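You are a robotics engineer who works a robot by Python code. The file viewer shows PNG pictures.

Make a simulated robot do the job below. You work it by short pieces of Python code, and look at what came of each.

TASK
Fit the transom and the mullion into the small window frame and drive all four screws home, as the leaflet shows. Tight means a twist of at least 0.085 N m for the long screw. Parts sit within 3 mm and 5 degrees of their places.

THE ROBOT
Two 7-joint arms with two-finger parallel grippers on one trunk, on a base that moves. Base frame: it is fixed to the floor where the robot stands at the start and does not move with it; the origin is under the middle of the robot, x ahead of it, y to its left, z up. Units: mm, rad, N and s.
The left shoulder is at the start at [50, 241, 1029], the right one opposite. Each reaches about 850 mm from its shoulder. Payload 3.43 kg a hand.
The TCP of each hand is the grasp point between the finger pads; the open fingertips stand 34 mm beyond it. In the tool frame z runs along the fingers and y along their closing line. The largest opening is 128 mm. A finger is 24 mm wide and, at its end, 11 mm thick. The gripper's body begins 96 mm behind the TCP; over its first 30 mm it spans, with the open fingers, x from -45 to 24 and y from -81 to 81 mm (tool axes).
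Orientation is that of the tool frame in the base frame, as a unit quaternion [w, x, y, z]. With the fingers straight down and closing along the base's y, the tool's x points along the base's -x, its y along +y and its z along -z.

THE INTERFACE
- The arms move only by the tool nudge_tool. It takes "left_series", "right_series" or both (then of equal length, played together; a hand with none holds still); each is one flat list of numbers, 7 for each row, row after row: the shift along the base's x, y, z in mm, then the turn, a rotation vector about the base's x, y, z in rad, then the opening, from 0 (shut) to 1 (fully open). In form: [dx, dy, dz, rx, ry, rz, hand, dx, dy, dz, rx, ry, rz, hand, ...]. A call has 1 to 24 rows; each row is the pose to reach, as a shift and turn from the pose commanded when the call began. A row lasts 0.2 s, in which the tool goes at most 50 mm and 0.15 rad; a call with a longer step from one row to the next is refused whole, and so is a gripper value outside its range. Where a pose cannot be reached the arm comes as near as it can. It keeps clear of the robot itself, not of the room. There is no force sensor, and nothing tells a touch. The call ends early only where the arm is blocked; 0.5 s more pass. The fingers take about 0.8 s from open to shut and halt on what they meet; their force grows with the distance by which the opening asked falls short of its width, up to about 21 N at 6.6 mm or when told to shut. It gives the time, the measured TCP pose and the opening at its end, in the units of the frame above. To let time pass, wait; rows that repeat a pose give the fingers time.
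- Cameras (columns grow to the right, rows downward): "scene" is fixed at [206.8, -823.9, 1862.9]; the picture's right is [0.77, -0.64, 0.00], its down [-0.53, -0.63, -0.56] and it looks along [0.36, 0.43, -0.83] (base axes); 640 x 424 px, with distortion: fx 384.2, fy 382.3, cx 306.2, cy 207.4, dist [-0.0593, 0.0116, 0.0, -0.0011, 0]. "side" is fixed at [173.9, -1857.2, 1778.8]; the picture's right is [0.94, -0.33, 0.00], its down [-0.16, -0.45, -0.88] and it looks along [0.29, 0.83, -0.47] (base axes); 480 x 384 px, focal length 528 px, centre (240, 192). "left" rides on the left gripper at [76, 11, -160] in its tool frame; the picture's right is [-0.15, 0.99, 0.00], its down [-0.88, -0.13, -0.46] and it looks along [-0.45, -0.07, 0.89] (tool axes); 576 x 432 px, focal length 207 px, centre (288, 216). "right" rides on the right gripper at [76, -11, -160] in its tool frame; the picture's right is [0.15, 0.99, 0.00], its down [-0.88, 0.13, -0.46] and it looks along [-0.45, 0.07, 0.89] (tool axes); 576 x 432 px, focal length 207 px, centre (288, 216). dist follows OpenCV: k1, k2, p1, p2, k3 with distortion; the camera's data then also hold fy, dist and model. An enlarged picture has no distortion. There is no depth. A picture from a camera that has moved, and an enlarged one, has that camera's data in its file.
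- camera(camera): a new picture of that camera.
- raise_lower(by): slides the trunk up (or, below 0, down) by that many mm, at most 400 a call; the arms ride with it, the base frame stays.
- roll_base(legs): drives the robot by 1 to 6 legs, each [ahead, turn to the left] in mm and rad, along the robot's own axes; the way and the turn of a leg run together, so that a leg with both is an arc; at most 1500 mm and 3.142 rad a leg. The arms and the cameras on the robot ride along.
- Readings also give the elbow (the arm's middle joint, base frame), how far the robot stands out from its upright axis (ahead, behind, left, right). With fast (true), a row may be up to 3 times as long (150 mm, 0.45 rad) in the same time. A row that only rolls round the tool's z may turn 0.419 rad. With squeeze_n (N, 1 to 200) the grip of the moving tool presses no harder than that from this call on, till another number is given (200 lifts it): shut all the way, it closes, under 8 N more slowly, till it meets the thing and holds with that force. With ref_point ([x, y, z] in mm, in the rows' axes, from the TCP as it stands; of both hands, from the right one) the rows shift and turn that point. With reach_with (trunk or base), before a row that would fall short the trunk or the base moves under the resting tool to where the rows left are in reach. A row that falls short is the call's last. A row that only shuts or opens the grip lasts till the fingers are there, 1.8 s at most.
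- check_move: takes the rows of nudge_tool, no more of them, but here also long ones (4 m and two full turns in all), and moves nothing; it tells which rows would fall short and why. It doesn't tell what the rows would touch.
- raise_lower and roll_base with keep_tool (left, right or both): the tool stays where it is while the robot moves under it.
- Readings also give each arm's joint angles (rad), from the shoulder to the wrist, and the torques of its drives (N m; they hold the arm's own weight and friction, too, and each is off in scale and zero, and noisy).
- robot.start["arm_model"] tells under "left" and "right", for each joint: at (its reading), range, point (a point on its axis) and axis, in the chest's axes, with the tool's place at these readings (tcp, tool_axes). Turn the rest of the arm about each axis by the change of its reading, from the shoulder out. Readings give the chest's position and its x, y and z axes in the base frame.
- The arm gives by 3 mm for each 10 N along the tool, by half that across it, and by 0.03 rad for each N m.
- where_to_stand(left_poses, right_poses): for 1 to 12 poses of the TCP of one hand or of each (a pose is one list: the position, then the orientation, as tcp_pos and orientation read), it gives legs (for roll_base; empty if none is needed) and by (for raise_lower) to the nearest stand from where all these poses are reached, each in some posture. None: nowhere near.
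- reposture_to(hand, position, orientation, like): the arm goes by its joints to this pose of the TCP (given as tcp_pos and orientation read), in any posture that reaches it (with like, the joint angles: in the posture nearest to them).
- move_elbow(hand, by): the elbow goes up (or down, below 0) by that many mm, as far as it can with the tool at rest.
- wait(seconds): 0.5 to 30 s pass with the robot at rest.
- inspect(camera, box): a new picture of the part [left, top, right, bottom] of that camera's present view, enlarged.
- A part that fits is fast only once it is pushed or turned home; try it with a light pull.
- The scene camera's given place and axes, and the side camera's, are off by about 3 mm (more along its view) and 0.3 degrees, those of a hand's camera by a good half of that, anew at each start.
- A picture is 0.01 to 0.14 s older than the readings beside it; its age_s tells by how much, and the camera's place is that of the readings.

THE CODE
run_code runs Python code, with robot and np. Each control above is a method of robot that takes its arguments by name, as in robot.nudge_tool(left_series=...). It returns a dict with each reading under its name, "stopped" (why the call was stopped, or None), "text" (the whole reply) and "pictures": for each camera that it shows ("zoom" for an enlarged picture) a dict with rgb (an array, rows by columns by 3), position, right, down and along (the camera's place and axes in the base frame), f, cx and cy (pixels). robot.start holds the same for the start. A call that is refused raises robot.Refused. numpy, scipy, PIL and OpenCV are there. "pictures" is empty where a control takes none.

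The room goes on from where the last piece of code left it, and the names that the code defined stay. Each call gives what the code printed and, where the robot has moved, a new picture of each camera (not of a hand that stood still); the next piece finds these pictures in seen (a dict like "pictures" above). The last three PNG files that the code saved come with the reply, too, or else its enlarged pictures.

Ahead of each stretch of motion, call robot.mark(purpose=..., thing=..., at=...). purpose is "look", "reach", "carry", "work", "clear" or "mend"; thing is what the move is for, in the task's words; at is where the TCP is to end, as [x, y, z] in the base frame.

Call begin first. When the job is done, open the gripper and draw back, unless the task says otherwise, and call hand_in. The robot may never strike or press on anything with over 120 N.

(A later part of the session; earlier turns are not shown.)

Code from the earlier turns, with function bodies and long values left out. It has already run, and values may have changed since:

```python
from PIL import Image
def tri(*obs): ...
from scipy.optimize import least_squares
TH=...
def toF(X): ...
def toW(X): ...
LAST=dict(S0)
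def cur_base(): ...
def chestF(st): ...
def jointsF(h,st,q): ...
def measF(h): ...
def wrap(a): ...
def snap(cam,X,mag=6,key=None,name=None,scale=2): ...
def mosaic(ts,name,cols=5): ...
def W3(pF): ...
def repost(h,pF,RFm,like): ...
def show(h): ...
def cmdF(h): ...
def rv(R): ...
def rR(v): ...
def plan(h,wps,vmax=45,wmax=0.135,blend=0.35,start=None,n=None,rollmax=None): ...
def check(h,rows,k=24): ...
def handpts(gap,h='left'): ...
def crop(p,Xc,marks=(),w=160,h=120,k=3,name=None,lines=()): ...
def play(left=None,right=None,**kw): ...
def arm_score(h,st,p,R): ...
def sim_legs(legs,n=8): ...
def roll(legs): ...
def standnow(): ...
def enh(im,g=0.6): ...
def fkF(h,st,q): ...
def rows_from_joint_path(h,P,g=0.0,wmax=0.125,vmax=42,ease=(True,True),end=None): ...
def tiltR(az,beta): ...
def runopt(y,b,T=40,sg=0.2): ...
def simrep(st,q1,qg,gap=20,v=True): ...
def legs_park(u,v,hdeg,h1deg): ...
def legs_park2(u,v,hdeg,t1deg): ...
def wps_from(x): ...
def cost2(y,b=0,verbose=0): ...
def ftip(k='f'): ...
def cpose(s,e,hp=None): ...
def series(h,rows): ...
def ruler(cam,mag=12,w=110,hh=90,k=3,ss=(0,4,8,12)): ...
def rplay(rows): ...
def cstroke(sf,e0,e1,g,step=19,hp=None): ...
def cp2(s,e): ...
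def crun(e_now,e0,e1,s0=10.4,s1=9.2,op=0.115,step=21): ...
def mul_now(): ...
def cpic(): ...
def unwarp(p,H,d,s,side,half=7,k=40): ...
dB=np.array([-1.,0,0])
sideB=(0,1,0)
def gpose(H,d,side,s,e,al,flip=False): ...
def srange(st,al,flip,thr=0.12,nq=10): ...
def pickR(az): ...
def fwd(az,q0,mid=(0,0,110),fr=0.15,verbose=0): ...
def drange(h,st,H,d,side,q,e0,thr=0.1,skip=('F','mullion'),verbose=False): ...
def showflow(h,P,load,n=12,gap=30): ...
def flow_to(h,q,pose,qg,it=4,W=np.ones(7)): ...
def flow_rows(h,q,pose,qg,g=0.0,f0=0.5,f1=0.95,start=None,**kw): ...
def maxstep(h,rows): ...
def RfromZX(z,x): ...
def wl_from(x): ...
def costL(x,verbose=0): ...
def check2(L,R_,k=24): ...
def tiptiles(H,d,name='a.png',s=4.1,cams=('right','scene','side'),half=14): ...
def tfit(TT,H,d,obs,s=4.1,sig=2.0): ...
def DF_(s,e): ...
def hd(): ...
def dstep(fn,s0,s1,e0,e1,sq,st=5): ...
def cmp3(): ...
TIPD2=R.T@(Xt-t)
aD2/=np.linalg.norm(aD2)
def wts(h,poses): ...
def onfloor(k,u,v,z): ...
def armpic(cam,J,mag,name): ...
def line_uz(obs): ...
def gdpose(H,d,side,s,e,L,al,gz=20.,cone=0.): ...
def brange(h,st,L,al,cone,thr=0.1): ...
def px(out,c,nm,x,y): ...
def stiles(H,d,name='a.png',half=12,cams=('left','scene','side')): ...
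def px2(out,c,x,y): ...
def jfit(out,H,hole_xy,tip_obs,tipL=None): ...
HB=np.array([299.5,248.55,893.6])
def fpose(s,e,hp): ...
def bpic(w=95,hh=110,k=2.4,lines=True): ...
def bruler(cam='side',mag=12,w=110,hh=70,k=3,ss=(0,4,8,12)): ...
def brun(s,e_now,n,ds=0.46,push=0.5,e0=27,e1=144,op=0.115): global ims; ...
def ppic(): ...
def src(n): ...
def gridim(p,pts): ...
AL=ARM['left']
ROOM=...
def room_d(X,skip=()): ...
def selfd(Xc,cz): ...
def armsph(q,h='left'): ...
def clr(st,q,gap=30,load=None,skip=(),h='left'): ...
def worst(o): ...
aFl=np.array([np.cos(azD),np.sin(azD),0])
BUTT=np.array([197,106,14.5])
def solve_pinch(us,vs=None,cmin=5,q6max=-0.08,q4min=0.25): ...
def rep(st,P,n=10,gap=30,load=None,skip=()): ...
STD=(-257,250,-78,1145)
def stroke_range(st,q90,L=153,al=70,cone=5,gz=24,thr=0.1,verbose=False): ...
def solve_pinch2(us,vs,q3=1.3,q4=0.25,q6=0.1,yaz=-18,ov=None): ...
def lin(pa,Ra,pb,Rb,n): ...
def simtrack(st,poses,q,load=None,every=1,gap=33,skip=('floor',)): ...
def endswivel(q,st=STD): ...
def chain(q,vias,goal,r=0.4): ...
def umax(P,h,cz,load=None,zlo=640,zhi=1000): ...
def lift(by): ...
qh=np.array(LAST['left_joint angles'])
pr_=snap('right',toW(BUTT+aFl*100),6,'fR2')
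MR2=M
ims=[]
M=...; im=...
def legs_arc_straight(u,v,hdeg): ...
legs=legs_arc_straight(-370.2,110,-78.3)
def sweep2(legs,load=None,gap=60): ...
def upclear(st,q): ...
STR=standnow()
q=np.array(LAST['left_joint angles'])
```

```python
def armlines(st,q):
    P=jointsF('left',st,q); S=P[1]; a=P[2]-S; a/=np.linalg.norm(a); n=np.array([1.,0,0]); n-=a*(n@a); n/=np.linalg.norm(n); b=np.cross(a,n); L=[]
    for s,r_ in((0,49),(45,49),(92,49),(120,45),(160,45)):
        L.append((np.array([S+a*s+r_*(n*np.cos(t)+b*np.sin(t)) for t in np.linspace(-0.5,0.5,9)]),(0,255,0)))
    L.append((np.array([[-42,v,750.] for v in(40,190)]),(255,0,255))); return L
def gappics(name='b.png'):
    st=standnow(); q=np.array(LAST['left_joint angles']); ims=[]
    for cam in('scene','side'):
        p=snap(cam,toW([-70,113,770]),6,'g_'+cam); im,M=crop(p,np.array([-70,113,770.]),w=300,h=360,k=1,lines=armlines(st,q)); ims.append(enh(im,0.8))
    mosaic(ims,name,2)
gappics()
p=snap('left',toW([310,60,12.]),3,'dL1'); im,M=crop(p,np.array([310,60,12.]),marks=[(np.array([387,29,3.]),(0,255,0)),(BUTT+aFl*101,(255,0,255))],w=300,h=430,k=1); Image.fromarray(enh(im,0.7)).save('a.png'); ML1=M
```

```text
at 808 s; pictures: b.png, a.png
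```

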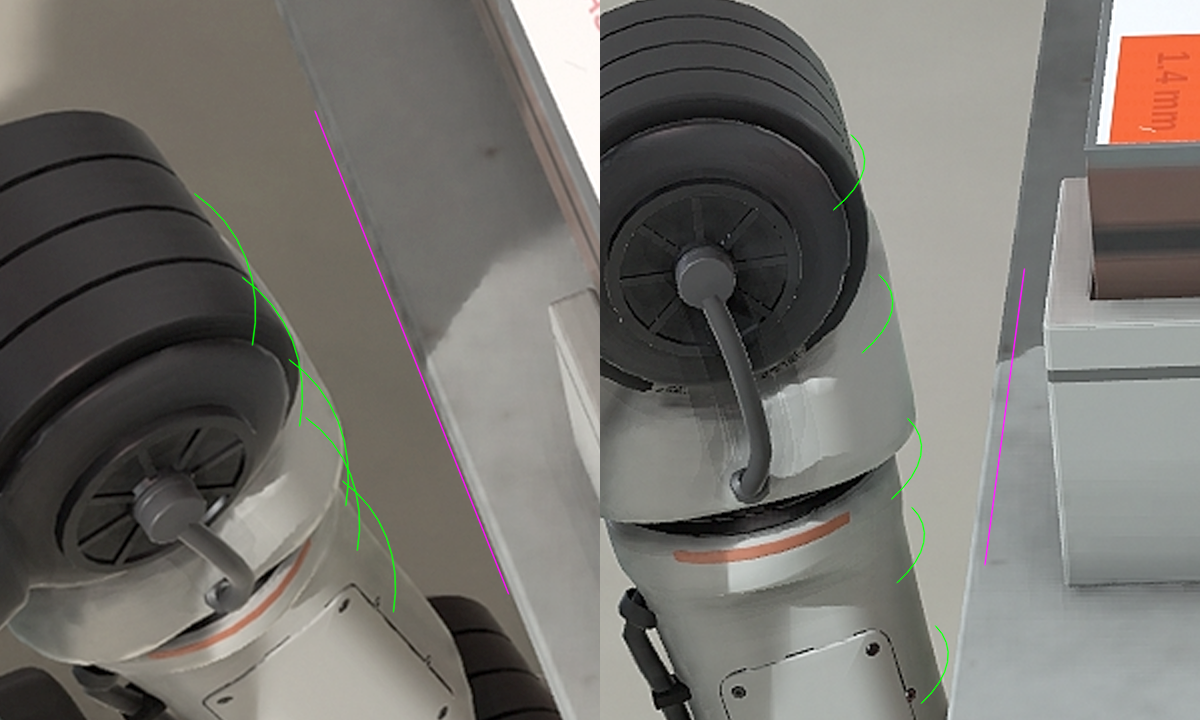

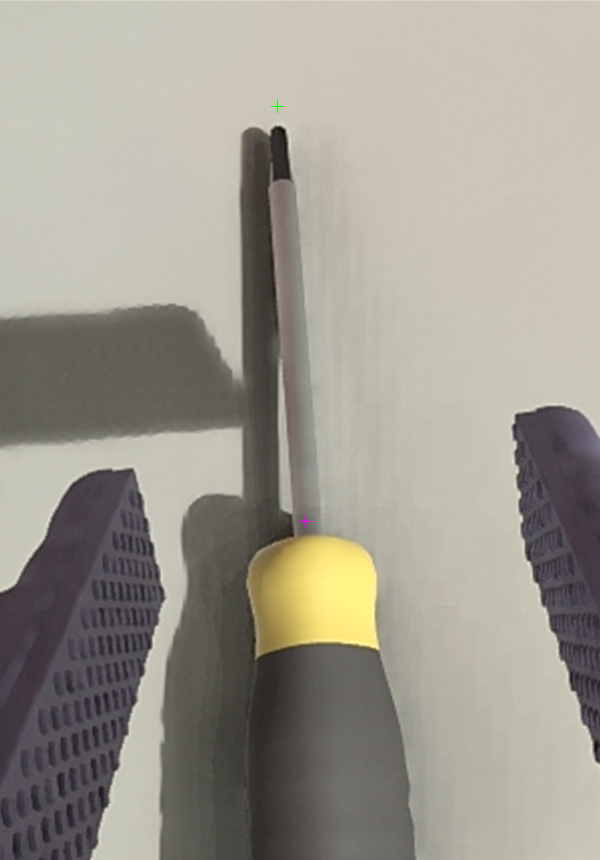

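```python
def unM(M,x,y): return np.linalg.solve(M[:,:2],np.array([x,y])-M[:,2])
for z in(3,6,9): print('tip',z,onfloor('dL1',*unM(ML1,278,126),z),'| right',onfloor('fR2',*unM(MR2,747,217),z))
print(tri(('dL1',*unM(ML1,278,126)),('fR2',*unM(MR2,747,217))), toF(tri(('dL1',*unM(ML1,278,126)),('fR2',*unM(MR2,747,217)))[0]))
print('neck',onfloor('dL1',*unM(ML1,312,590),11),'handle',onfloor('dL1',*unM(ML1,329,820),14))
```

```text
tip 3 [382.3  31.    3. ] | right [386.82  30.24   3.  ]
tip 6 [380.4   31.29   6.  ] | right [383.71  30.32   6.  ]
tip 9 [378.51  31.58   9.  ] | right [380.59  30.41   9.  ]
(array([ 777.2, -531.9,   12.9]), [0.7, 0.7]) [376.215  31.207  12.9  ]
neck [277.28  73.89  11.  ] handle [231.91  92.46  14.  ]
at 808 s; pictures: none, as the robot has not moved
```

```python
azD=np.radians(-22.4); aFl=np.array([np.cos(azD),np.sin(azD),0]); BUTT=np.array([190.7,109.3,15.])
def pinchq(st,q3,q4,q6,q5=-2.25,yaz=-20,s=10,xo=-2):
    G=BUTT+aFl*s; ay=np.array([np.cos(np.radians(yaz)),np.sin(np.radians(yaz)),0])
    def mk(x): return np.array([x[0],x[1],q3,q4,q5,q6,x[2]])
    def res(x):
        p,R=fkF('left',st,mk(x)); g=(G-p)@R; return [g[1]/50,(g[0]-xo)/50,R[:,1]@ay]
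    x=least_squares(res,[0.05,0.2,-1.3]).x; q=mk(x); p,R=fkF('left',st,q); g=(G-p)@R
    print(q.round(2),'overlap',round(34-g[2],1),'up',np.round(upclear(st,q),1),'z',R[:,2].round(2),'y',R[:,1].round(2),p.round(1)); return q
for q4 in(0.2,0.25,0.3,0.35): qq=pinchq(STR,1.45,q4,0.13)
qP=pinchq(STR,1.45,0.25,0.13); pP,RP=fkF('left',STR,qP)
p0,R0=cmdF('left'); pA=pP-8*RP[:,2]
rows=plan('left',[(pA+[14,-6,14],RP,0.47),(pA,RP,0.47)],vmax=22,wmax=0.08)
qa=simtrack(STR,[(p,R) for p,R,g in rows],q,gap=60); check('left',rows)
```

```text
[ 0.05  0.27  1.45  0.2  -2.25  0.13 -1.32] overlap 4.4 up [ 9.9 36.7 15.7] z [ 0.39 -0.08 -0.92] y [-0.34 -0.94 -0.06] [190.1 107.2  43. ]
[ 0.04  0.24  1.45  0.25 -2.25  0.13 -1.32] overlap 3.5 up [12.3 41.8 13.9] z [ 0.41 -0.08 -0.91] y [-0.34 -0.94 -0.07] [189.3 107.2  43.6]
[ 0.04  0.21  1.45  0.3  -2.25  0.13 -1.33] overlap 2.2 up [14.7 46.8 12. ] z [ 0.42 -0.08 -0.9 ] y [-0.34 -0.94 -0.08] [188.2 107.2  44.6]
[ 0.03  0.17  1.45  0.35 -2.25  0.13 -1.33] overlap 0.3 up [17.7 51.8 10.2] z [ 0.44 -0.07 -0.9 ] y [-0.34 -0.94 -0.09] [186.9 107.3  46. ]
[ 0.04  0.24  1.45  0.25 -2.25  0.13 -1.32] overlap 3.5 up [12.3 41.8 13.9] z [ 0.41 -0.08 -0.91] y [-0.34 -0.94 -0.07] [189.3 107.2  43.6]
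0 [ 0.12  0.07  1.61  0.7  -2.42  0.28 -1.31] 0.0 [248.  69. 101.] (25.8, 'slab') self 53 up [26. 66.  5.]
1 [ 0.13  0.07  1.67  0.68 -2.56  0.31 -1.24] 0.0 [234.  78.  91.] (25.4, 'slab') self 53 up [25. 65.  5.]
2 [ 0.14  0.08  1.74  0.66 -2.7   0.33 -1.16] 0.0 [219.  89.  79.] (24.3, 'slab') self 56 up [24. 64.  6.]
3 [ 0.14  0.09  1.76  0.61 -2.83  0.33 -1.07] 0.0001 [204.  99.  67.] (23.0, 'slab') self 60 up [23. 62.  7.]
4 [ 0.11  0.12  1.74  0.52 -2.75  0.28 -1.12] 0.0 [191. 106.  55.] (21.5, 'slab') self 66 up [22. 59.  8.]
5 [ 0.09  0.13  1.71  0.48 -2.68  0.25 -1.16] 0.0 [186. 108.  51.] (20.7, 'slab') self 70 up [21. 57.  8.]
check left every row is in reach
at 808 s; pictures: scene, side
```

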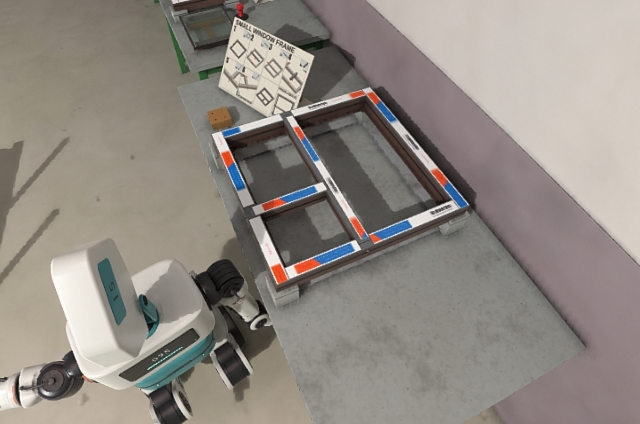

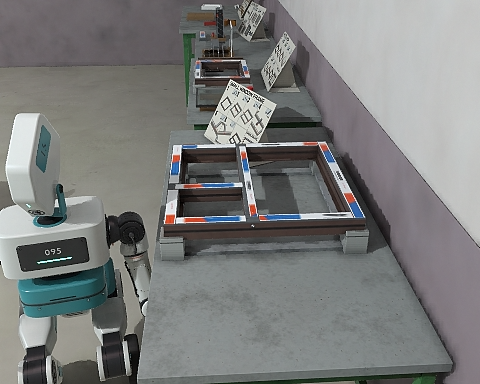

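```python
qP=pinchq(STR,1.5,0.26,0.16,q5=-2.2,yaz=-21); pP,RP=fkF('left',STR,qP); pA=pP-8*RP[:,2]
Rm=rR(0.4*rv(RP@R0.T))@R0
rows=plan('left',[(pA+[20,-8,18],Rm,0.47),(pA,RP,0.45)],vmax=22,wmax=0.08)
qa=simtrack(STR,[(p,R) for p,R,g in rows],q,gap=60)
robot.mark(purpose="mend",thing="screwdriver",at=W3(pP))
r=play(left=rows); show('left'); q=np.array(LAST['left_joint angles']); print(np.round(upclear(standnow(),q),1),standnow())
p=snap('left',toW(BUTT+aFl*25),4,'dL2'); im,M=crop(p,BUTT+aFl*25,marks=[(BUTT,(0,255,0)),(BUTT+aFl*10,(255,0,255))],w=400,h=330,k=1); Image.fromarray(enh(im,0.7)).save('a.png')
```

```text
[ 0.04  0.23  1.5   0.26 -2.2   0.16 -1.43] overlap 2.8 up [12.7 42.5 13.6] z [ 0.41 -0.1  -0.91] y [-0.36 -0.93 -0.06] [189.  107.8  44.2]
0 [ 0.11  0.07  1.59  0.69 -2.35  0.27 -1.35] 0.0 [249.  68. 102.] (26.0, 'slab') self 53 up [26. 66.  5.]
1 [ 0.1   0.06  1.58  0.67 -2.33  0.27 -1.37] 0.0001 [239.  75.  94.] (26.4, 'slab') self 52 up [26. 66.  5.]
2 [ 0.07  0.07  1.57  0.63 -2.27  0.26 -1.4 ] 0.0 [225.  87.  83.] (26.7, 'slab') self 52 up [26. 66.  5.]
3 [ 0.05  0.08  1.56  0.58 -2.21  0.25 -1.44] 0.0001 [210.  98.  72.] (26.4, 'slab') self 54 up [26. 66.  5.]
4 [ 0.05  0.1   1.6   0.54 -2.38  0.25 -1.33] 0.0 [197. 104.  61.] (24.4, 'slab') self 60 up [24. 63.  6.]
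5 [ 0.07  0.12  1.64  0.5  -2.55  0.26 -1.22] 0.0 [188. 107.  54.] (22.2, 'slab') self 66 up [22. 59.  7.]
6 [ 0.07  0.13  1.66  0.48 -2.6   0.26 -1.19] 0.0001 [186. 109.  51.] (21.3, 'slab') self 69 up [21. 58.  8.]
left t=809.9 pos [186.  107.6  49.7] gap 57.7 q [ 0.06  0.15  1.6   0.43 -2.54  0.23 -1.19] elbow [-57. 109. 525.] | meas-cmd [ 0.2 -1.  -1.8] [ 0.008 -0.001 -0.004] tq [0.79, 5.45, -0.13, 3.83, 0.33, -0.31, 0.04] chest [78.8, -256.0, 829.0]
[19.6 54.8  9.1] (np.float64(-370.4101147958295), np.float64(111.42485868088473), np.float64(-78.06773449402593), 829.0)
at 810 s; pictures: scene, left, side, a.png
```

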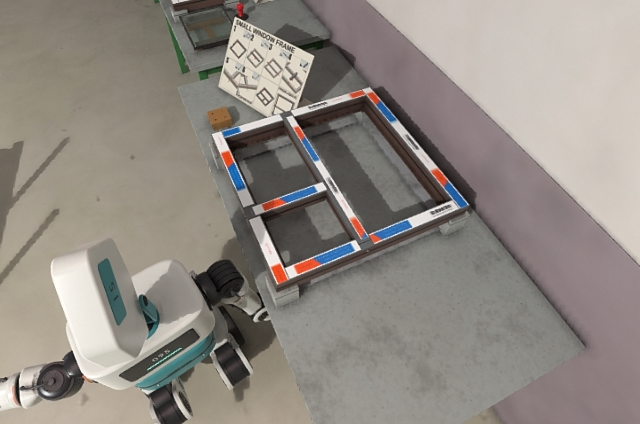

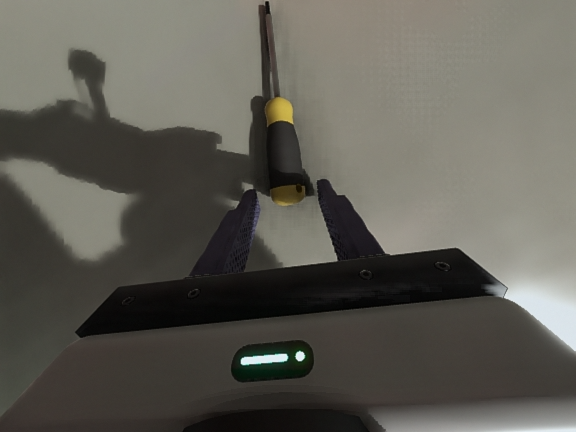

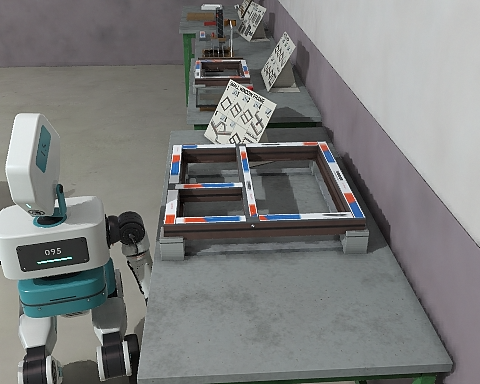

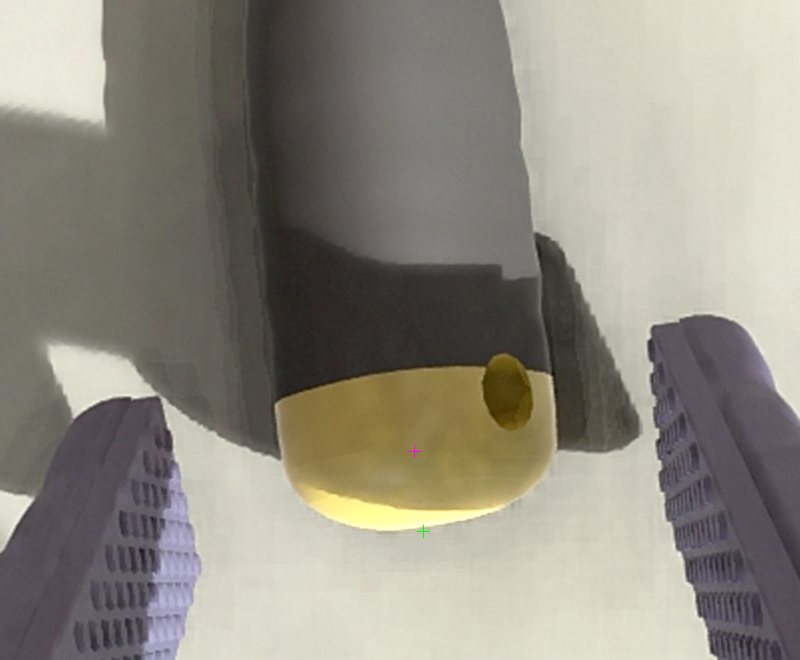

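```python
pB=pA+6*RP[:,2]+np.array([0.5,0.3,0])
r=play(left=[(pA+(pB-pA)*f,RP,g) for f,g in((0.4,0.42),(0.8,0.38),(1.0,0.35))]); show('left'); q=np.array(LAST['left_joint angles']); uc=upclear(standnow(),q); print(np.round(uc,1))
t,R=measF('left'); print('G in tool',((BUTT+aFl*10-t)@R).round(1))
if not r.get('stopped') and uc[0]>6:
    r=play(left=[(pB,RP,0.0)],squeeze_n=8); show('left')
p=snap('left',toW(BUTT+aFl*25),4,'dL3'); im,M=crop(p,BUTT+aFl*25,marks=[(BUTT,(0,255,0)),(BUTT+aFl*10,(255,0,255))],w=400,h=330,k=1); Image.fromarray(enh(im,0.7)).save('a.png')
gappics()
```

```text
left t=810.7 pos [189.  106.5  44.2] gap 44.7 q [ 0.05  0.22  1.54  0.28 -2.28  0.16 -1.4 ] elbow [-33. 120. 534.] | meas-cmd [ 0.4 -1.7 -1.8] [ 0.007 -0.003 -0.002] tq [0.64, 6.54, -0.14, 2.89, 0.24, -0.17, 0.08] chest [78.8, -256.0, 829.0]
[13.5 43.8 13.2]
G in tool [-2.5 -0.9 31.1]
left t=811.9 pos [188.6 106.9  44.1] gap 30.5 q [ 0.04  0.24  1.53  0.25 -2.2   0.16 -1.47] elbow [-26. 120. 532.] | meas-cmd [-0.1 -1.3 -1.9] [ 0.003  0.003 -0.002] tq [0.95, 6.05, -0.01, 3.67, 0.21, -0.3, 0.12] chest [78.7, -256.0, 829.1]
at 812 s; pictures: scene, left, side, a.png, b.png
```

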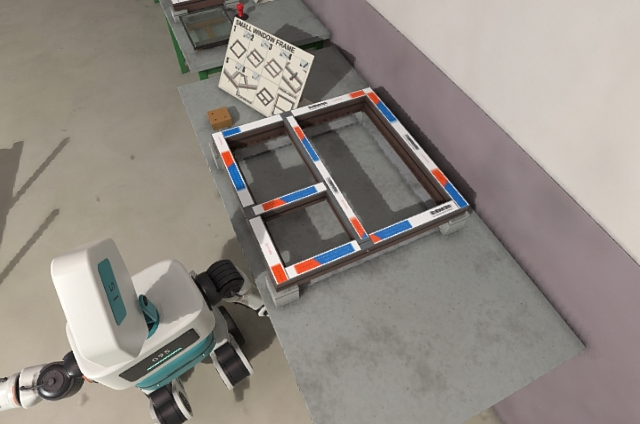

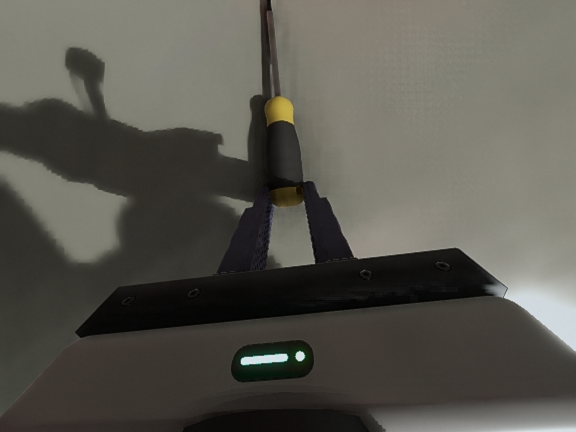

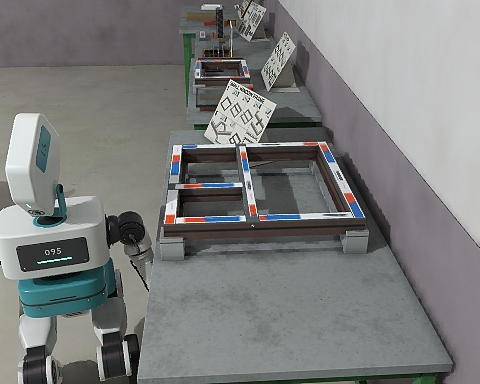

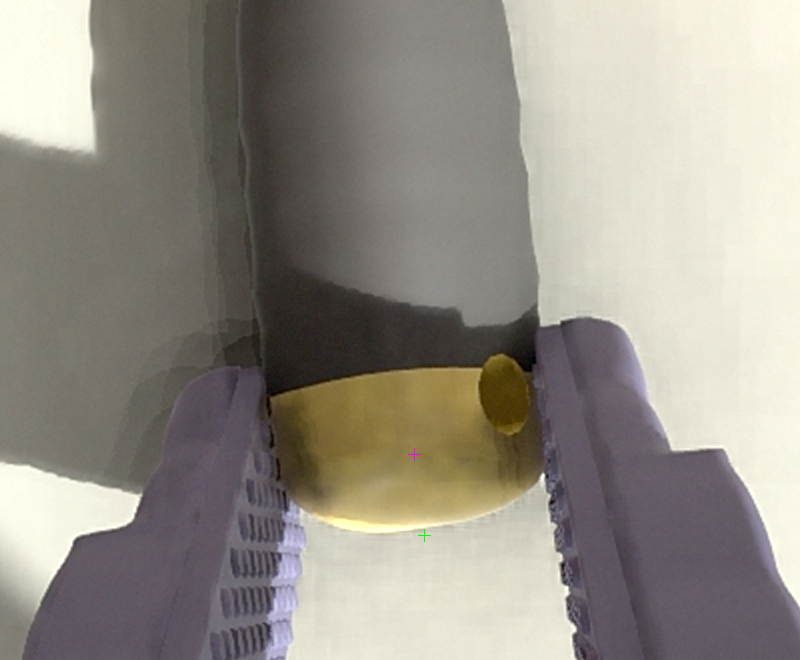

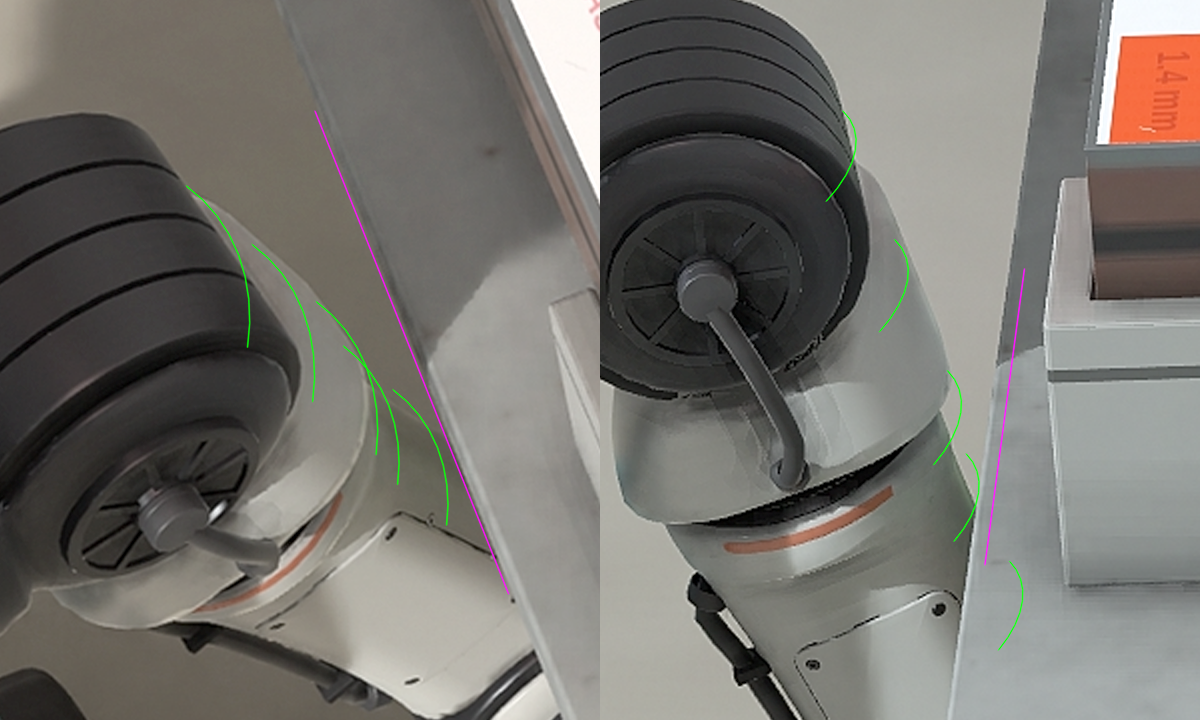

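```python
q=np.array(LAST['left_joint angles']); STR=standnow(); p0,R0=cmdF('left')
for drag in([-78,12,2],[-78,25,2]):
    drag=np.array(drag,float); rows=plan('left',[(p0+drag,R0,0.0)],vmax=13)
    qd=simtrack(STR,[(p,R) for p,R,g in rows],q,every=3)
    Gc=BUTT+drag*[1,1,0]+aFl*52+[0,0,-1.5]; Rg=tiltR(-22,20); pg=Gc-24.5*Rg[:,2]
    qg=simtrack(STR,lin(p0+drag,R0,pg,Rg,6),qd,every=6); print()
```

```text
2 [ 0.03  0.07  1.57  0.52 -2.49  0.25 -1.2 ] 0.0 [163. 112.  47.] (27.5, 'slab') self 52 up [27. 67.  4.]
5 [ 0.01 -0.07  1.57  0.69 -2.48  0.28 -1.2 ] 0.0 [124. 118.  48.] (36.3, 'slab') self 19 up [36. 86. -4.]
7 [-0.   -0.11  1.56  0.73 -2.46  0.29 -1.21] 0.0001 [111. 120.  48.] (37.6, 'slab') self 13 up [38. 91. -6.]
5 [ 0.04  0.15  1.6   0.39 -2.58  0.3  -1.15] 0.0001 [153. 105.  37.] (20.2, 'slab') self 75 up [20. 56.  9.]

2 [ 0.02  0.07  1.57  0.52 -2.47  0.25 -1.21] 0.0 [162. 117.  47.] (27.6, 'slab') self 52 up [27. 67.  4.]
5 [-0.01 -0.06  1.56  0.68 -2.43  0.29 -1.23] 0.0001 [125. 129.  48.] (36.0, 'slab') self 21 up [36. 85. -4.]
7 [-0.03 -0.1   1.55  0.72 -2.39  0.29 -1.25] 0.0 [111. 133.  48.] (37.5, 'slab') self 14 up [38. 91. -6.]
5 [ 0.01  0.16  1.58  0.38 -2.5   0.3  -1.2 ] 0.0 [153. 118.  37.] (19.6, 'slab') self 79 up [20. 55.  9.]
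at 812 s; pictures: none, as the robot has not moved
```

```python
drag=np.array([-80,28,2.]); rows=plan('left',[(p0+drag,R0,0.0)],vmax=13)
check('left',rows)
r=play(left=rows); show('left')
p=snap('left',toW(BUTT+drag+aFl*25),4,'dL4'); im,M=crop(p,BUTT+drag+aFl*25,marks=[(BUTT+drag,(0,255,0)),(BUTT+drag+aFl*10,(255,0,255))],w=400,h=330,k=1); Image.fromarray(enh(im,0.7)).save('a.png')
```

```text
check left every row is in reach
left t=815.8 pos [110.  135.   47.3] gap 30.4 q [-0.38  0.33 -0.18  0.7  -0.77 -0.28 -1.11] elbow [-48. 222. 547.] | meas-cmd [ 1.3 -1.2 -0.7] [ 0.005 -0.001 -0.002] tq [-2.9, 4.19, 1.22, 1.81, 0.03, -0.32, 0.16] chest [78.8, -256.0, 829.5]
at 816 s; pictures: scene, left, side, a.png
```

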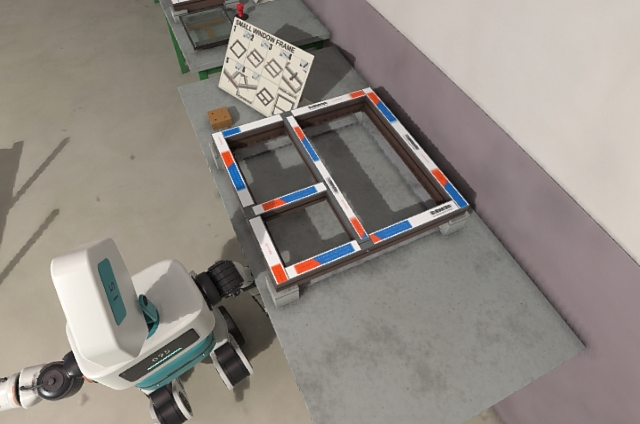

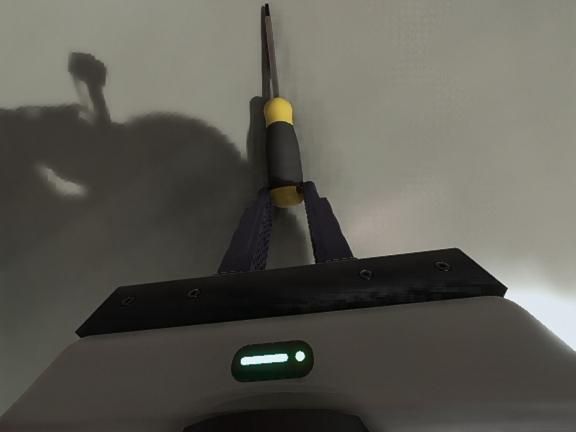

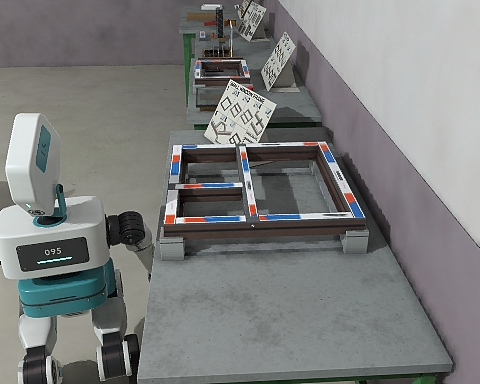

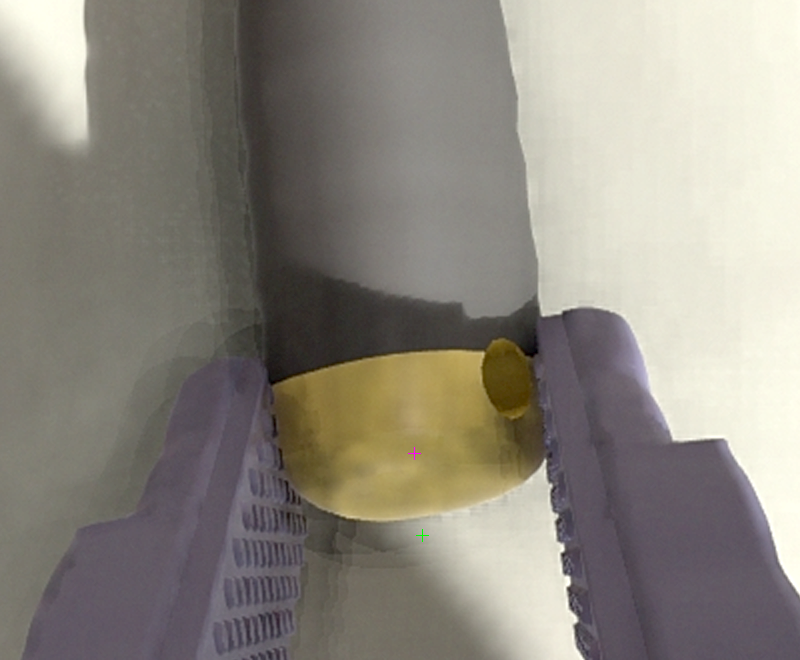

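```python
q=np.array(LAST['left_joint angles']); print(worst(clr(standnow(),q,30,skip=('floor',))),np.round(upclear(standnow(),q),1)); print(r['text'][-300:])
gappics()
legs=[[-275.0,0.0]]; sweep2(legs,gap=30)
```

```text
(10.8, 'slab') [12.3 60.1 15.4]
nts allow a turn about the tool's z of: [3.316, -2.094]
trunk travel left (down, up): [0.0, 401.0]
robot x, y, heading: [84.7, -256.9, -1.631]
stands out: [385.0, 280.0, 510.0, 595.0]
chest position: [78.8, -256.0, 829.5]
chest axes: [[-0.0609, -0.9981, 0.0], [0.9981, -0.0609, 0.0], [0.0, 0.0, 1.0]]
end [-427.3  380.5  -78.1  829.5] {'l slab': 15, 'l apron': 44, 'l frame': 48, 'l floor': 9, 'l self': 107}
at 816 s; pictures: b.png
```

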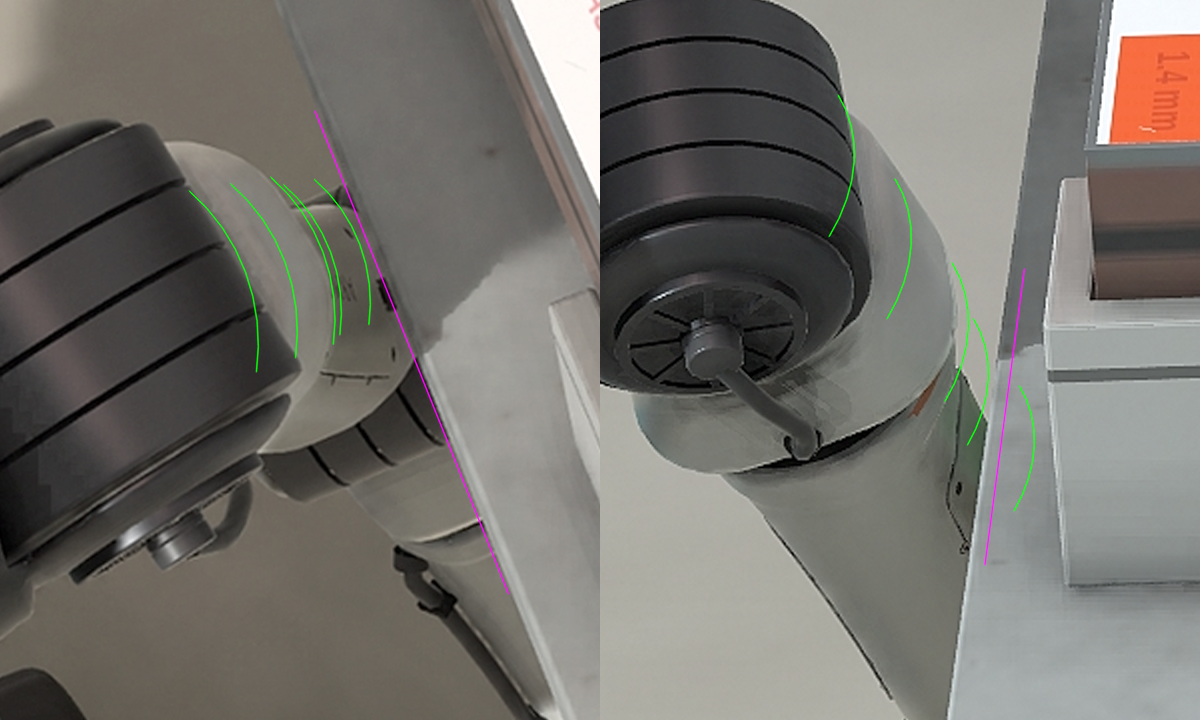

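```python
r=roll(legs); show('left'); q=np.array(LAST['left_joint angles']); print(worst(clr(standnow(),q,30,skip=('floor',))))
t,R=measF('left'); X=t+R@np.array([20,0,35.])
p=snap('left',toW(X),4,'dL5'); im,M=crop(p,X,w=400,h=330,k=1); Image.fromarray(enh(im,0.7)).save('a.png')
```

```text
stand [-426.1  380.6  -78.1  829.7] []
left t=817.8 pos [ 53.1 404.2  47. ] gap 30.2 q [-0.38  0.33 -0.18  0.7  -0.77 -0.28 -1.11] elbow [-105.  489.  549.] | meas-cmd [ 0.1 -1.2 -1. ] [ 0.004 -0.001  0.004] tq [-1.39, 4.47, 1.07, 1.58, 0.12, -0.3, 0.04] chest [96.7, 18.3, 829.7]
(66.4, 'slab')
at 818 s; pictures: scene, right, left, side, a.png
```

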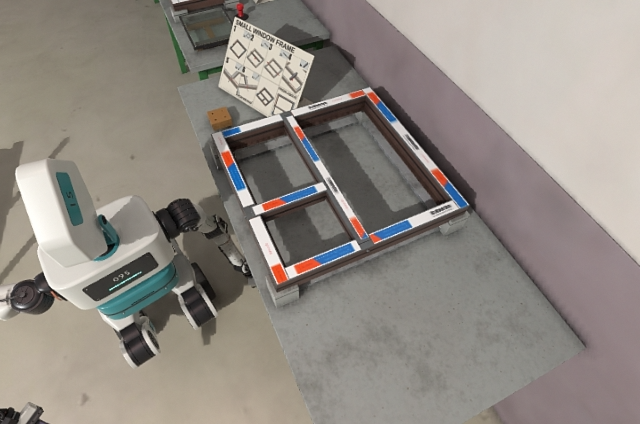

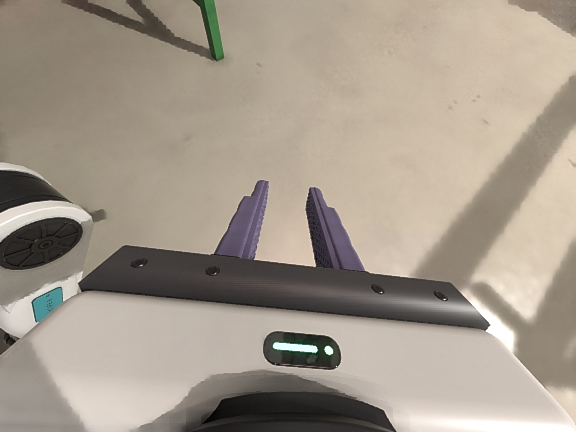

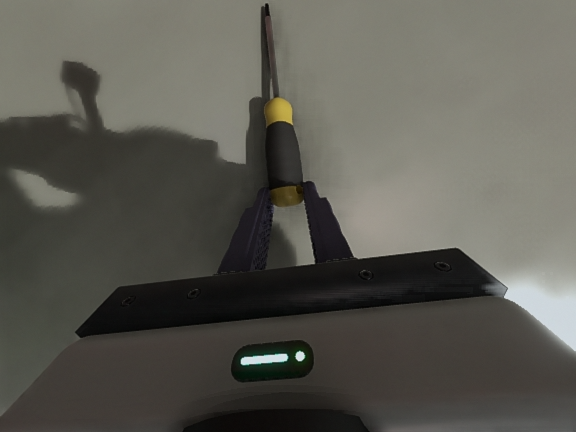

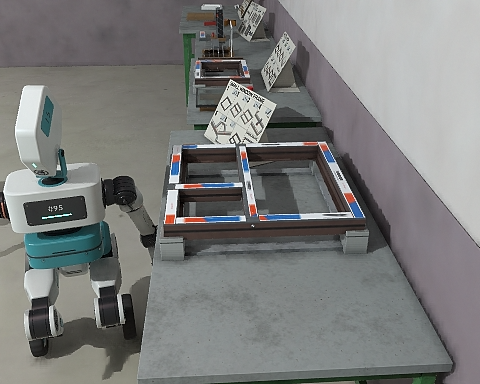

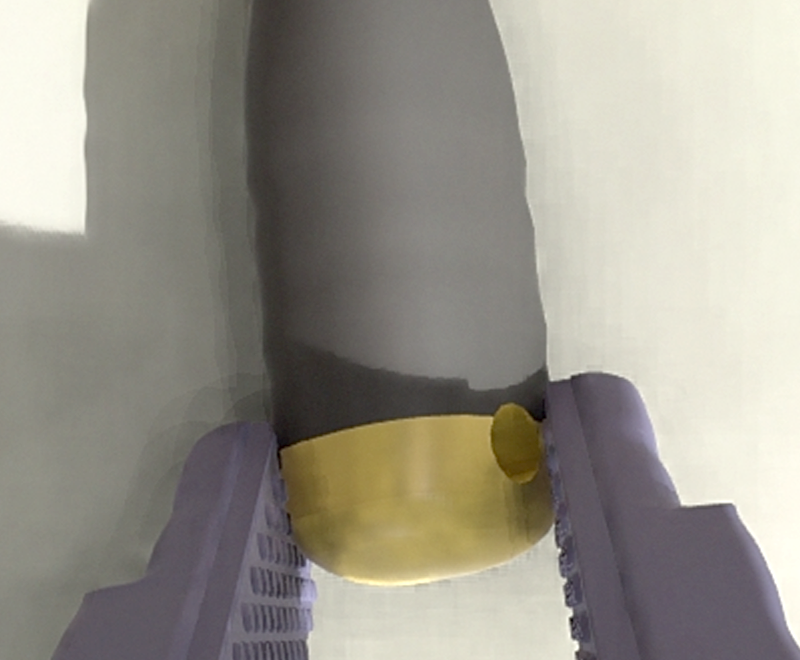

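```python
STR=standnow(); q=np.array(LAST['left_joint angles']); p0,R0=cmdF('left'); t,R=measF('left')
BUTT2=t+R@np.array([-2.5,-0.9,31.1])-aFl*10; BUTT2[2]=15; print('butt',BUTT2.round(1))
pU=p0+np.array([62,-20,62.]); RU=tiltR(-20,33)
rowsU=plan('left',[(p0+[8,-3,22],R0,0.45),(pU,RU,0.45)],vmax=25,start=(p0+[0,0,-3],R0,0.42))
qu=simtrack(STR,[(p,R) for p,R,g in rowsU],q,every=2,gap=58)
qH2=np.array([0.08,0.12,1.5,0.64,-2.3,0.26,-1.36])
P=np.linspace(qu,qH2,21); rep(STR,P,8,58,skip=('floor',))
```

```text
butt [ 54.7 406.9  15. ]
1 [-0.46  0.4  -0.23  0.88 -0.58 -0.36 -1.21] 0.0 [ 60. 403.  66.] (59.1, 'slab') self 125 up [ 63. 106.  20.]
3 [-0.53  0.42 -0.13  0.99 -0.69 -0.36 -1.14] 0.0001 [ 97. 391.  97.] (56.1, 'slab') self 129 up [ 63. 110.  21.]
5 [-0.55  0.42 -0.07  1.02 -0.77 -0.35 -1.09] 0.0 [115. 385. 110.] (56.2, 'slab') self 129 up [ 64. 112.  21.]
0 [-0.55  0.42 -0.07  1.02 -0.77 -0.35 -1.09] [115. 385. 110.] z [ 0.5 -0.2 -0.8] (56.2, 'slab') self 129 marg 0.6
3 [-0.46  0.38  0.16  0.96 -1.   -0.26 -1.13] [188. 339. 141.] z [ 0.6 -0.3 -0.7] (61.9, 'slab') self 121 marg 0.69
6 [-0.36  0.33  0.4   0.91 -1.23 -0.17 -1.17] [244. 321. 170.] z [ 0.7 -0.3 -0.7] (65.9, 'slab') self 112 marg 0.73
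9 [-0.27  0.29  0.63  0.85 -1.46 -0.08 -1.21] [279. 323. 186.] z [ 0.7 -0.3 -0.6] (68.4, 'slab') self 104 marg 0.69
11 [-0.2   0.26  0.79  0.81 -1.61 -0.02 -1.24] [291. 330. 187.] z [ 0.7 -0.2 -0.6] (70.0, 'slab') self 98 marg 0.66
14 [-0.11  0.21  1.03  0.75 -1.84  0.08 -1.28] [288. 343. 174.] z [ 0.7 -0.2 -0.7] (72.4, 'slab') self 89 marg 0.61
17 [-0.01  0.17  1.26  0.7  -2.07  0.17 -1.32] [261. 349. 145.] z [ 0.7 -0.2 -0.7] (74.8, 'slab') self 79 marg 0.57
20 [ 0.08  0.12  1.5   0.64 -2.3   0.26 -1.36] [211. 338. 107.] z [ 0.6 -0.2 -0.8] (77.0, 'slab') self 67 marg 0.52
at 818 s; pictures: none, as the robot has not moved
```

```python
robot.mark(purpose="mend",thing="screwdriver",at=W3(BUTT2+aFl*44+[0,0,23]))
pD=p0+np.array([0,0,-2.5]); pU=p0+np.array([40,-14,56.]); RU=tiltR(-20,30)
rows=[(pD,R0,0.0),(pD,R0,0.42)]+plan('left',[(p0+[8,-3,22],R0,0.45),(pU,RU,0.45)],vmax=28,start=(pD,R0,0.42))
r=play(left=rows,squeeze_n=200); show('left')
pH,RH=fkF('left',standnow(),qH2)
if not r.get('stopped'):
    try:
        r=repost('left',pH,RH,qH2); show('left'); print(r['text'][-200:])
    except robot.Refused as e: print('refused',e)
```

```text
left t=820.1 pos [ 92.6 391.1 102.2] gap 57.2 q [-0.56  0.44 -0.14  1.04 -0.66 -0.37 -1.13] elbow [-81. 541. 578.] | meas-cmd [-0.4 -0.3 -1.8] [ 0.004  0.003 -0.002] tq [-3.77, 5.33, 2.41, 2.01, -0.03, -0.39, 0.14] chest [95.4, 18.0, 829.2]
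left t=823.7 pos [210.  338.9 106.4] gap 57.2 q [ 0.05  0.12  1.42  0.64 -2.3   0.24 -1.28] elbow [-118.  377.  526.] | meas-cmd [ 0.4  1.9 -0.2] [-0.001  0.003 -0.002] tq [2.27, 6.56, -0.32, 4.93, 0.26, -0.38, 0.15] chest [95.5, 18.0, 829.3]
0.0]
robot x, y, heading: [98.1, 18.3, -1.634]
stands out: [385.0, 280.0, 662.0, 595.0]
chest position: [95.5, 18.0, 829.3]
chest axes: [[-0.061, -0.9981, 0.0], [0.9981, -0.061, 0.0], [0.0, 0.0, 1.0]]
at 824 s; pictures: scene, left, side
```

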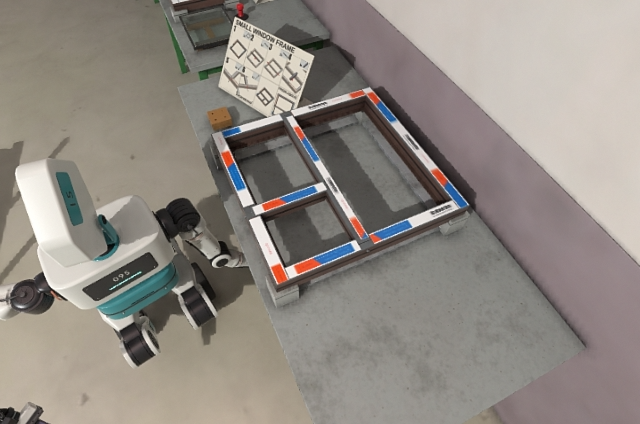

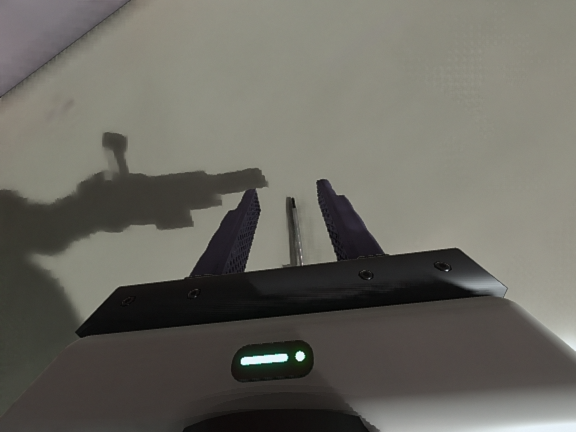

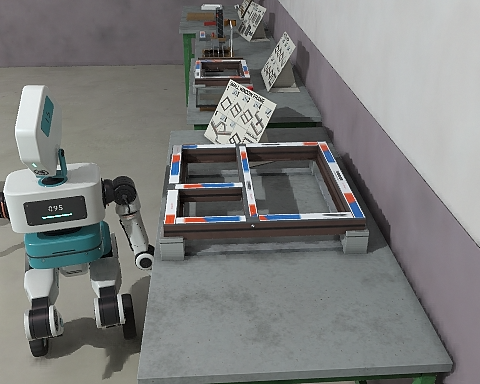

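```python
TIP2=BUTT2+aFl*205; TIP2[2]=6
p=snap('left',toW(TIP2-aFl*40),4,'dL6'); im,M6=crop(p,TIP2-aFl*40,marks=[(TIP2,(0,255,0)),(TIP2-aFl*80+[0,0,4],(255,0,255))],w=300,h=330,k=1); Image.fromarray(enh(im,0.7)).save('a.png')
for al in(67,70,73,76):
    for L in(148,153,158):
        o=[]
        for cone in(0,3,5):
            ps=gdpose(HB,dB,sideB,1,90,L,al,24.5,cone); Q,m,E=arm_score('left',STD,*ps)
            rs=[stroke_range(STD,Q[0,i],L,al,cone,24.5) for i in(9,11,13) if m[0,i]>0.1]; o.append(max(rs,key=lambda a:a[1]-a[0]) if rs else None)
        print(al,L,o)
```

```text
67 148 [(40, 130), (40, 130), (30, 140)]
67 153 [(40, 130), (40, 130), (30, 130)]
67 158 [(50, 130), (40, 130), (40, 130)]
70 148 [(30, 140), (30, 140), (30, 140)]
70 153 [(40, 130), (30, 140), (30, 140)]
70 158 [(40, 130), (30, 140), (30, 140)]
73 148 [(30, 140), (20, 140), (30, 140)]
73 153 [(30, 140), (20, 140), (30, 140)]
73 158 [(30, 140), (30, 140), (30, 140)]
76 148 [(20, 140), (20, 140), (30, 140)]
76 153 [(20, 140), (20, 140), (30, 140)]
76 158 [(20, 140), (20, 140), (30, 140)]
at 824 s; pictures: a.png
```

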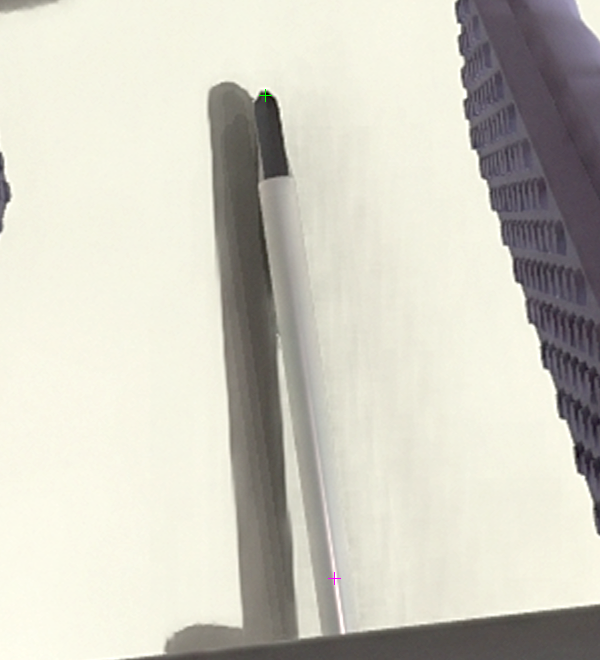

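```python
print(TIPD2,aD2,'L',TIPD2[0]/aD2[0],'gz',TIPD2[2]-aD2[2]*TIPD2[0]/aD2[0],'al',np.degrees(np.arccos(aD2[2])))
tipm=onfloor('dL6',*unM(M6,266,91),6); sh=onfloor('dL6',*unM(M6,332,580),10); print(tipm,sh,np.degrees(np.arctan2(*(tipm-sh)[[1,0]])),TIP2)
for al,L in((73,155),(73,160),(75,155)):
    a=np.radians(al); tp=np.array([L*np.sin(a),24+L*np.cos(a)]); print(al,L,'cam angle',np.degrees(np.arctan2(tp[0]-76,tp[1]+160)).round(1))
q=np.array(LAST['left_joint angles']); STR=standnow()
azG=-22.2; aG=np.array([np.cos(np.radians(azG)),np.sin(np.radians(azG)),0]); Lg=156
Gc=tipm-aG*Lg; Gc[2]=14.5; Rg=tiltR(azG,15)
pg=Gc-22.5*Rg[:,2]; print('lowest',(handpts(40)[0]@Rg.T+pg)[:,2].min())
pg1=pg-9*Rg[:,2]
p0,R0=cmdF('left'); rows=plan('left',[(pg1+aG*34+[0,0,24],rR(0.6*rv(Rg@R0.T))@R0,0.44),(pg1,Rg,0.42)],vmax=22,wmax=0.08)
qa=simtrack(STR,[(p,R) for p,R,g in rows]+[(pg,Rg)],q,gap=54); check('left',rows)
```

```text
[139.628  -1.437  88.647] [ 0.907 -0.009  0.42 ] L 153.87456253689902 gz 24.0 al 65.15736023171107
[244.77 328.36   6.  ] [170.13 359.64  10.  ] -22.737497361794592 [244.212 328.789   6.   ]
73 155 cam angle 17.5
73 160 cam angle 18.5
75 155 cam angle 18.2
lowest 0.2860244564454675
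0 [ 0.05  0.12  1.43  0.65 -2.32  0.25 -1.26] 0.0 [206. 339. 105.] (79.0, 'slab') self 66 up [ 79. 116.   7.]
1 [ 0.06  0.1   1.47  0.67 -2.41  0.28 -1.21] 0.0 [194. 344. 100.] (80.7, 'slab') self 60 up [ 81. 119.   6.]
2 [ 0.06  0.07  1.52  0.69 -2.52  0.32 -1.14] 0.0001 [177. 353.  92.] (82.9, 'slab') self 54 up [ 83. 122.   5.]
3 [ 0.05  0.05  1.55  0.71 -2.6   0.36 -1.09] 0.0001 [158. 361.  84.] (84.7, 'slab') self 48 up [ 85. 125.   4.]
4 [ 0.05  0.04  1.58  0.71 -2.66  0.39 -1.05] 0.0 [140. 370.  76.] (86.1, 'slab') self 44 up [ 86. 128.   3.]
5 [ 0.04  0.04  1.6   0.7  -2.73  0.42 -1.  ] 0.0 [122. 378.  67.] (86.2, 'slab') self 44 up [ 86. 128.   3.]
6 [ 0.05  0.07  1.62  0.63 -2.82  0.45 -0.94] 0.0 [106. 385.  55.] (83.6, 'slab') self 52 up [ 84. 124.   4.]
7 [ 0.02  0.1   1.55  0.57 -2.83  0.45 -0.84] 0.0 [ 96. 389.  47.] (81.6, 'slab') self 60 up [ 82. 120.   6.]
8 [ 0.01  0.11  1.52  0.55 -2.83  0.45 -0.81] 0.0 [ 93. 390.  45.] (80.7, 'slab') self 63 up [ 81. 119.   6.]
9 [ 0.01  0.19  1.51  0.37 -2.76  0.36 -0.88] 0.0 [ 95. 390.  36.] (72.9, 'slab') self 85 up [ 74. 106.  11.]
check left every row is in reach
at 824 s; pictures: scene, side
```

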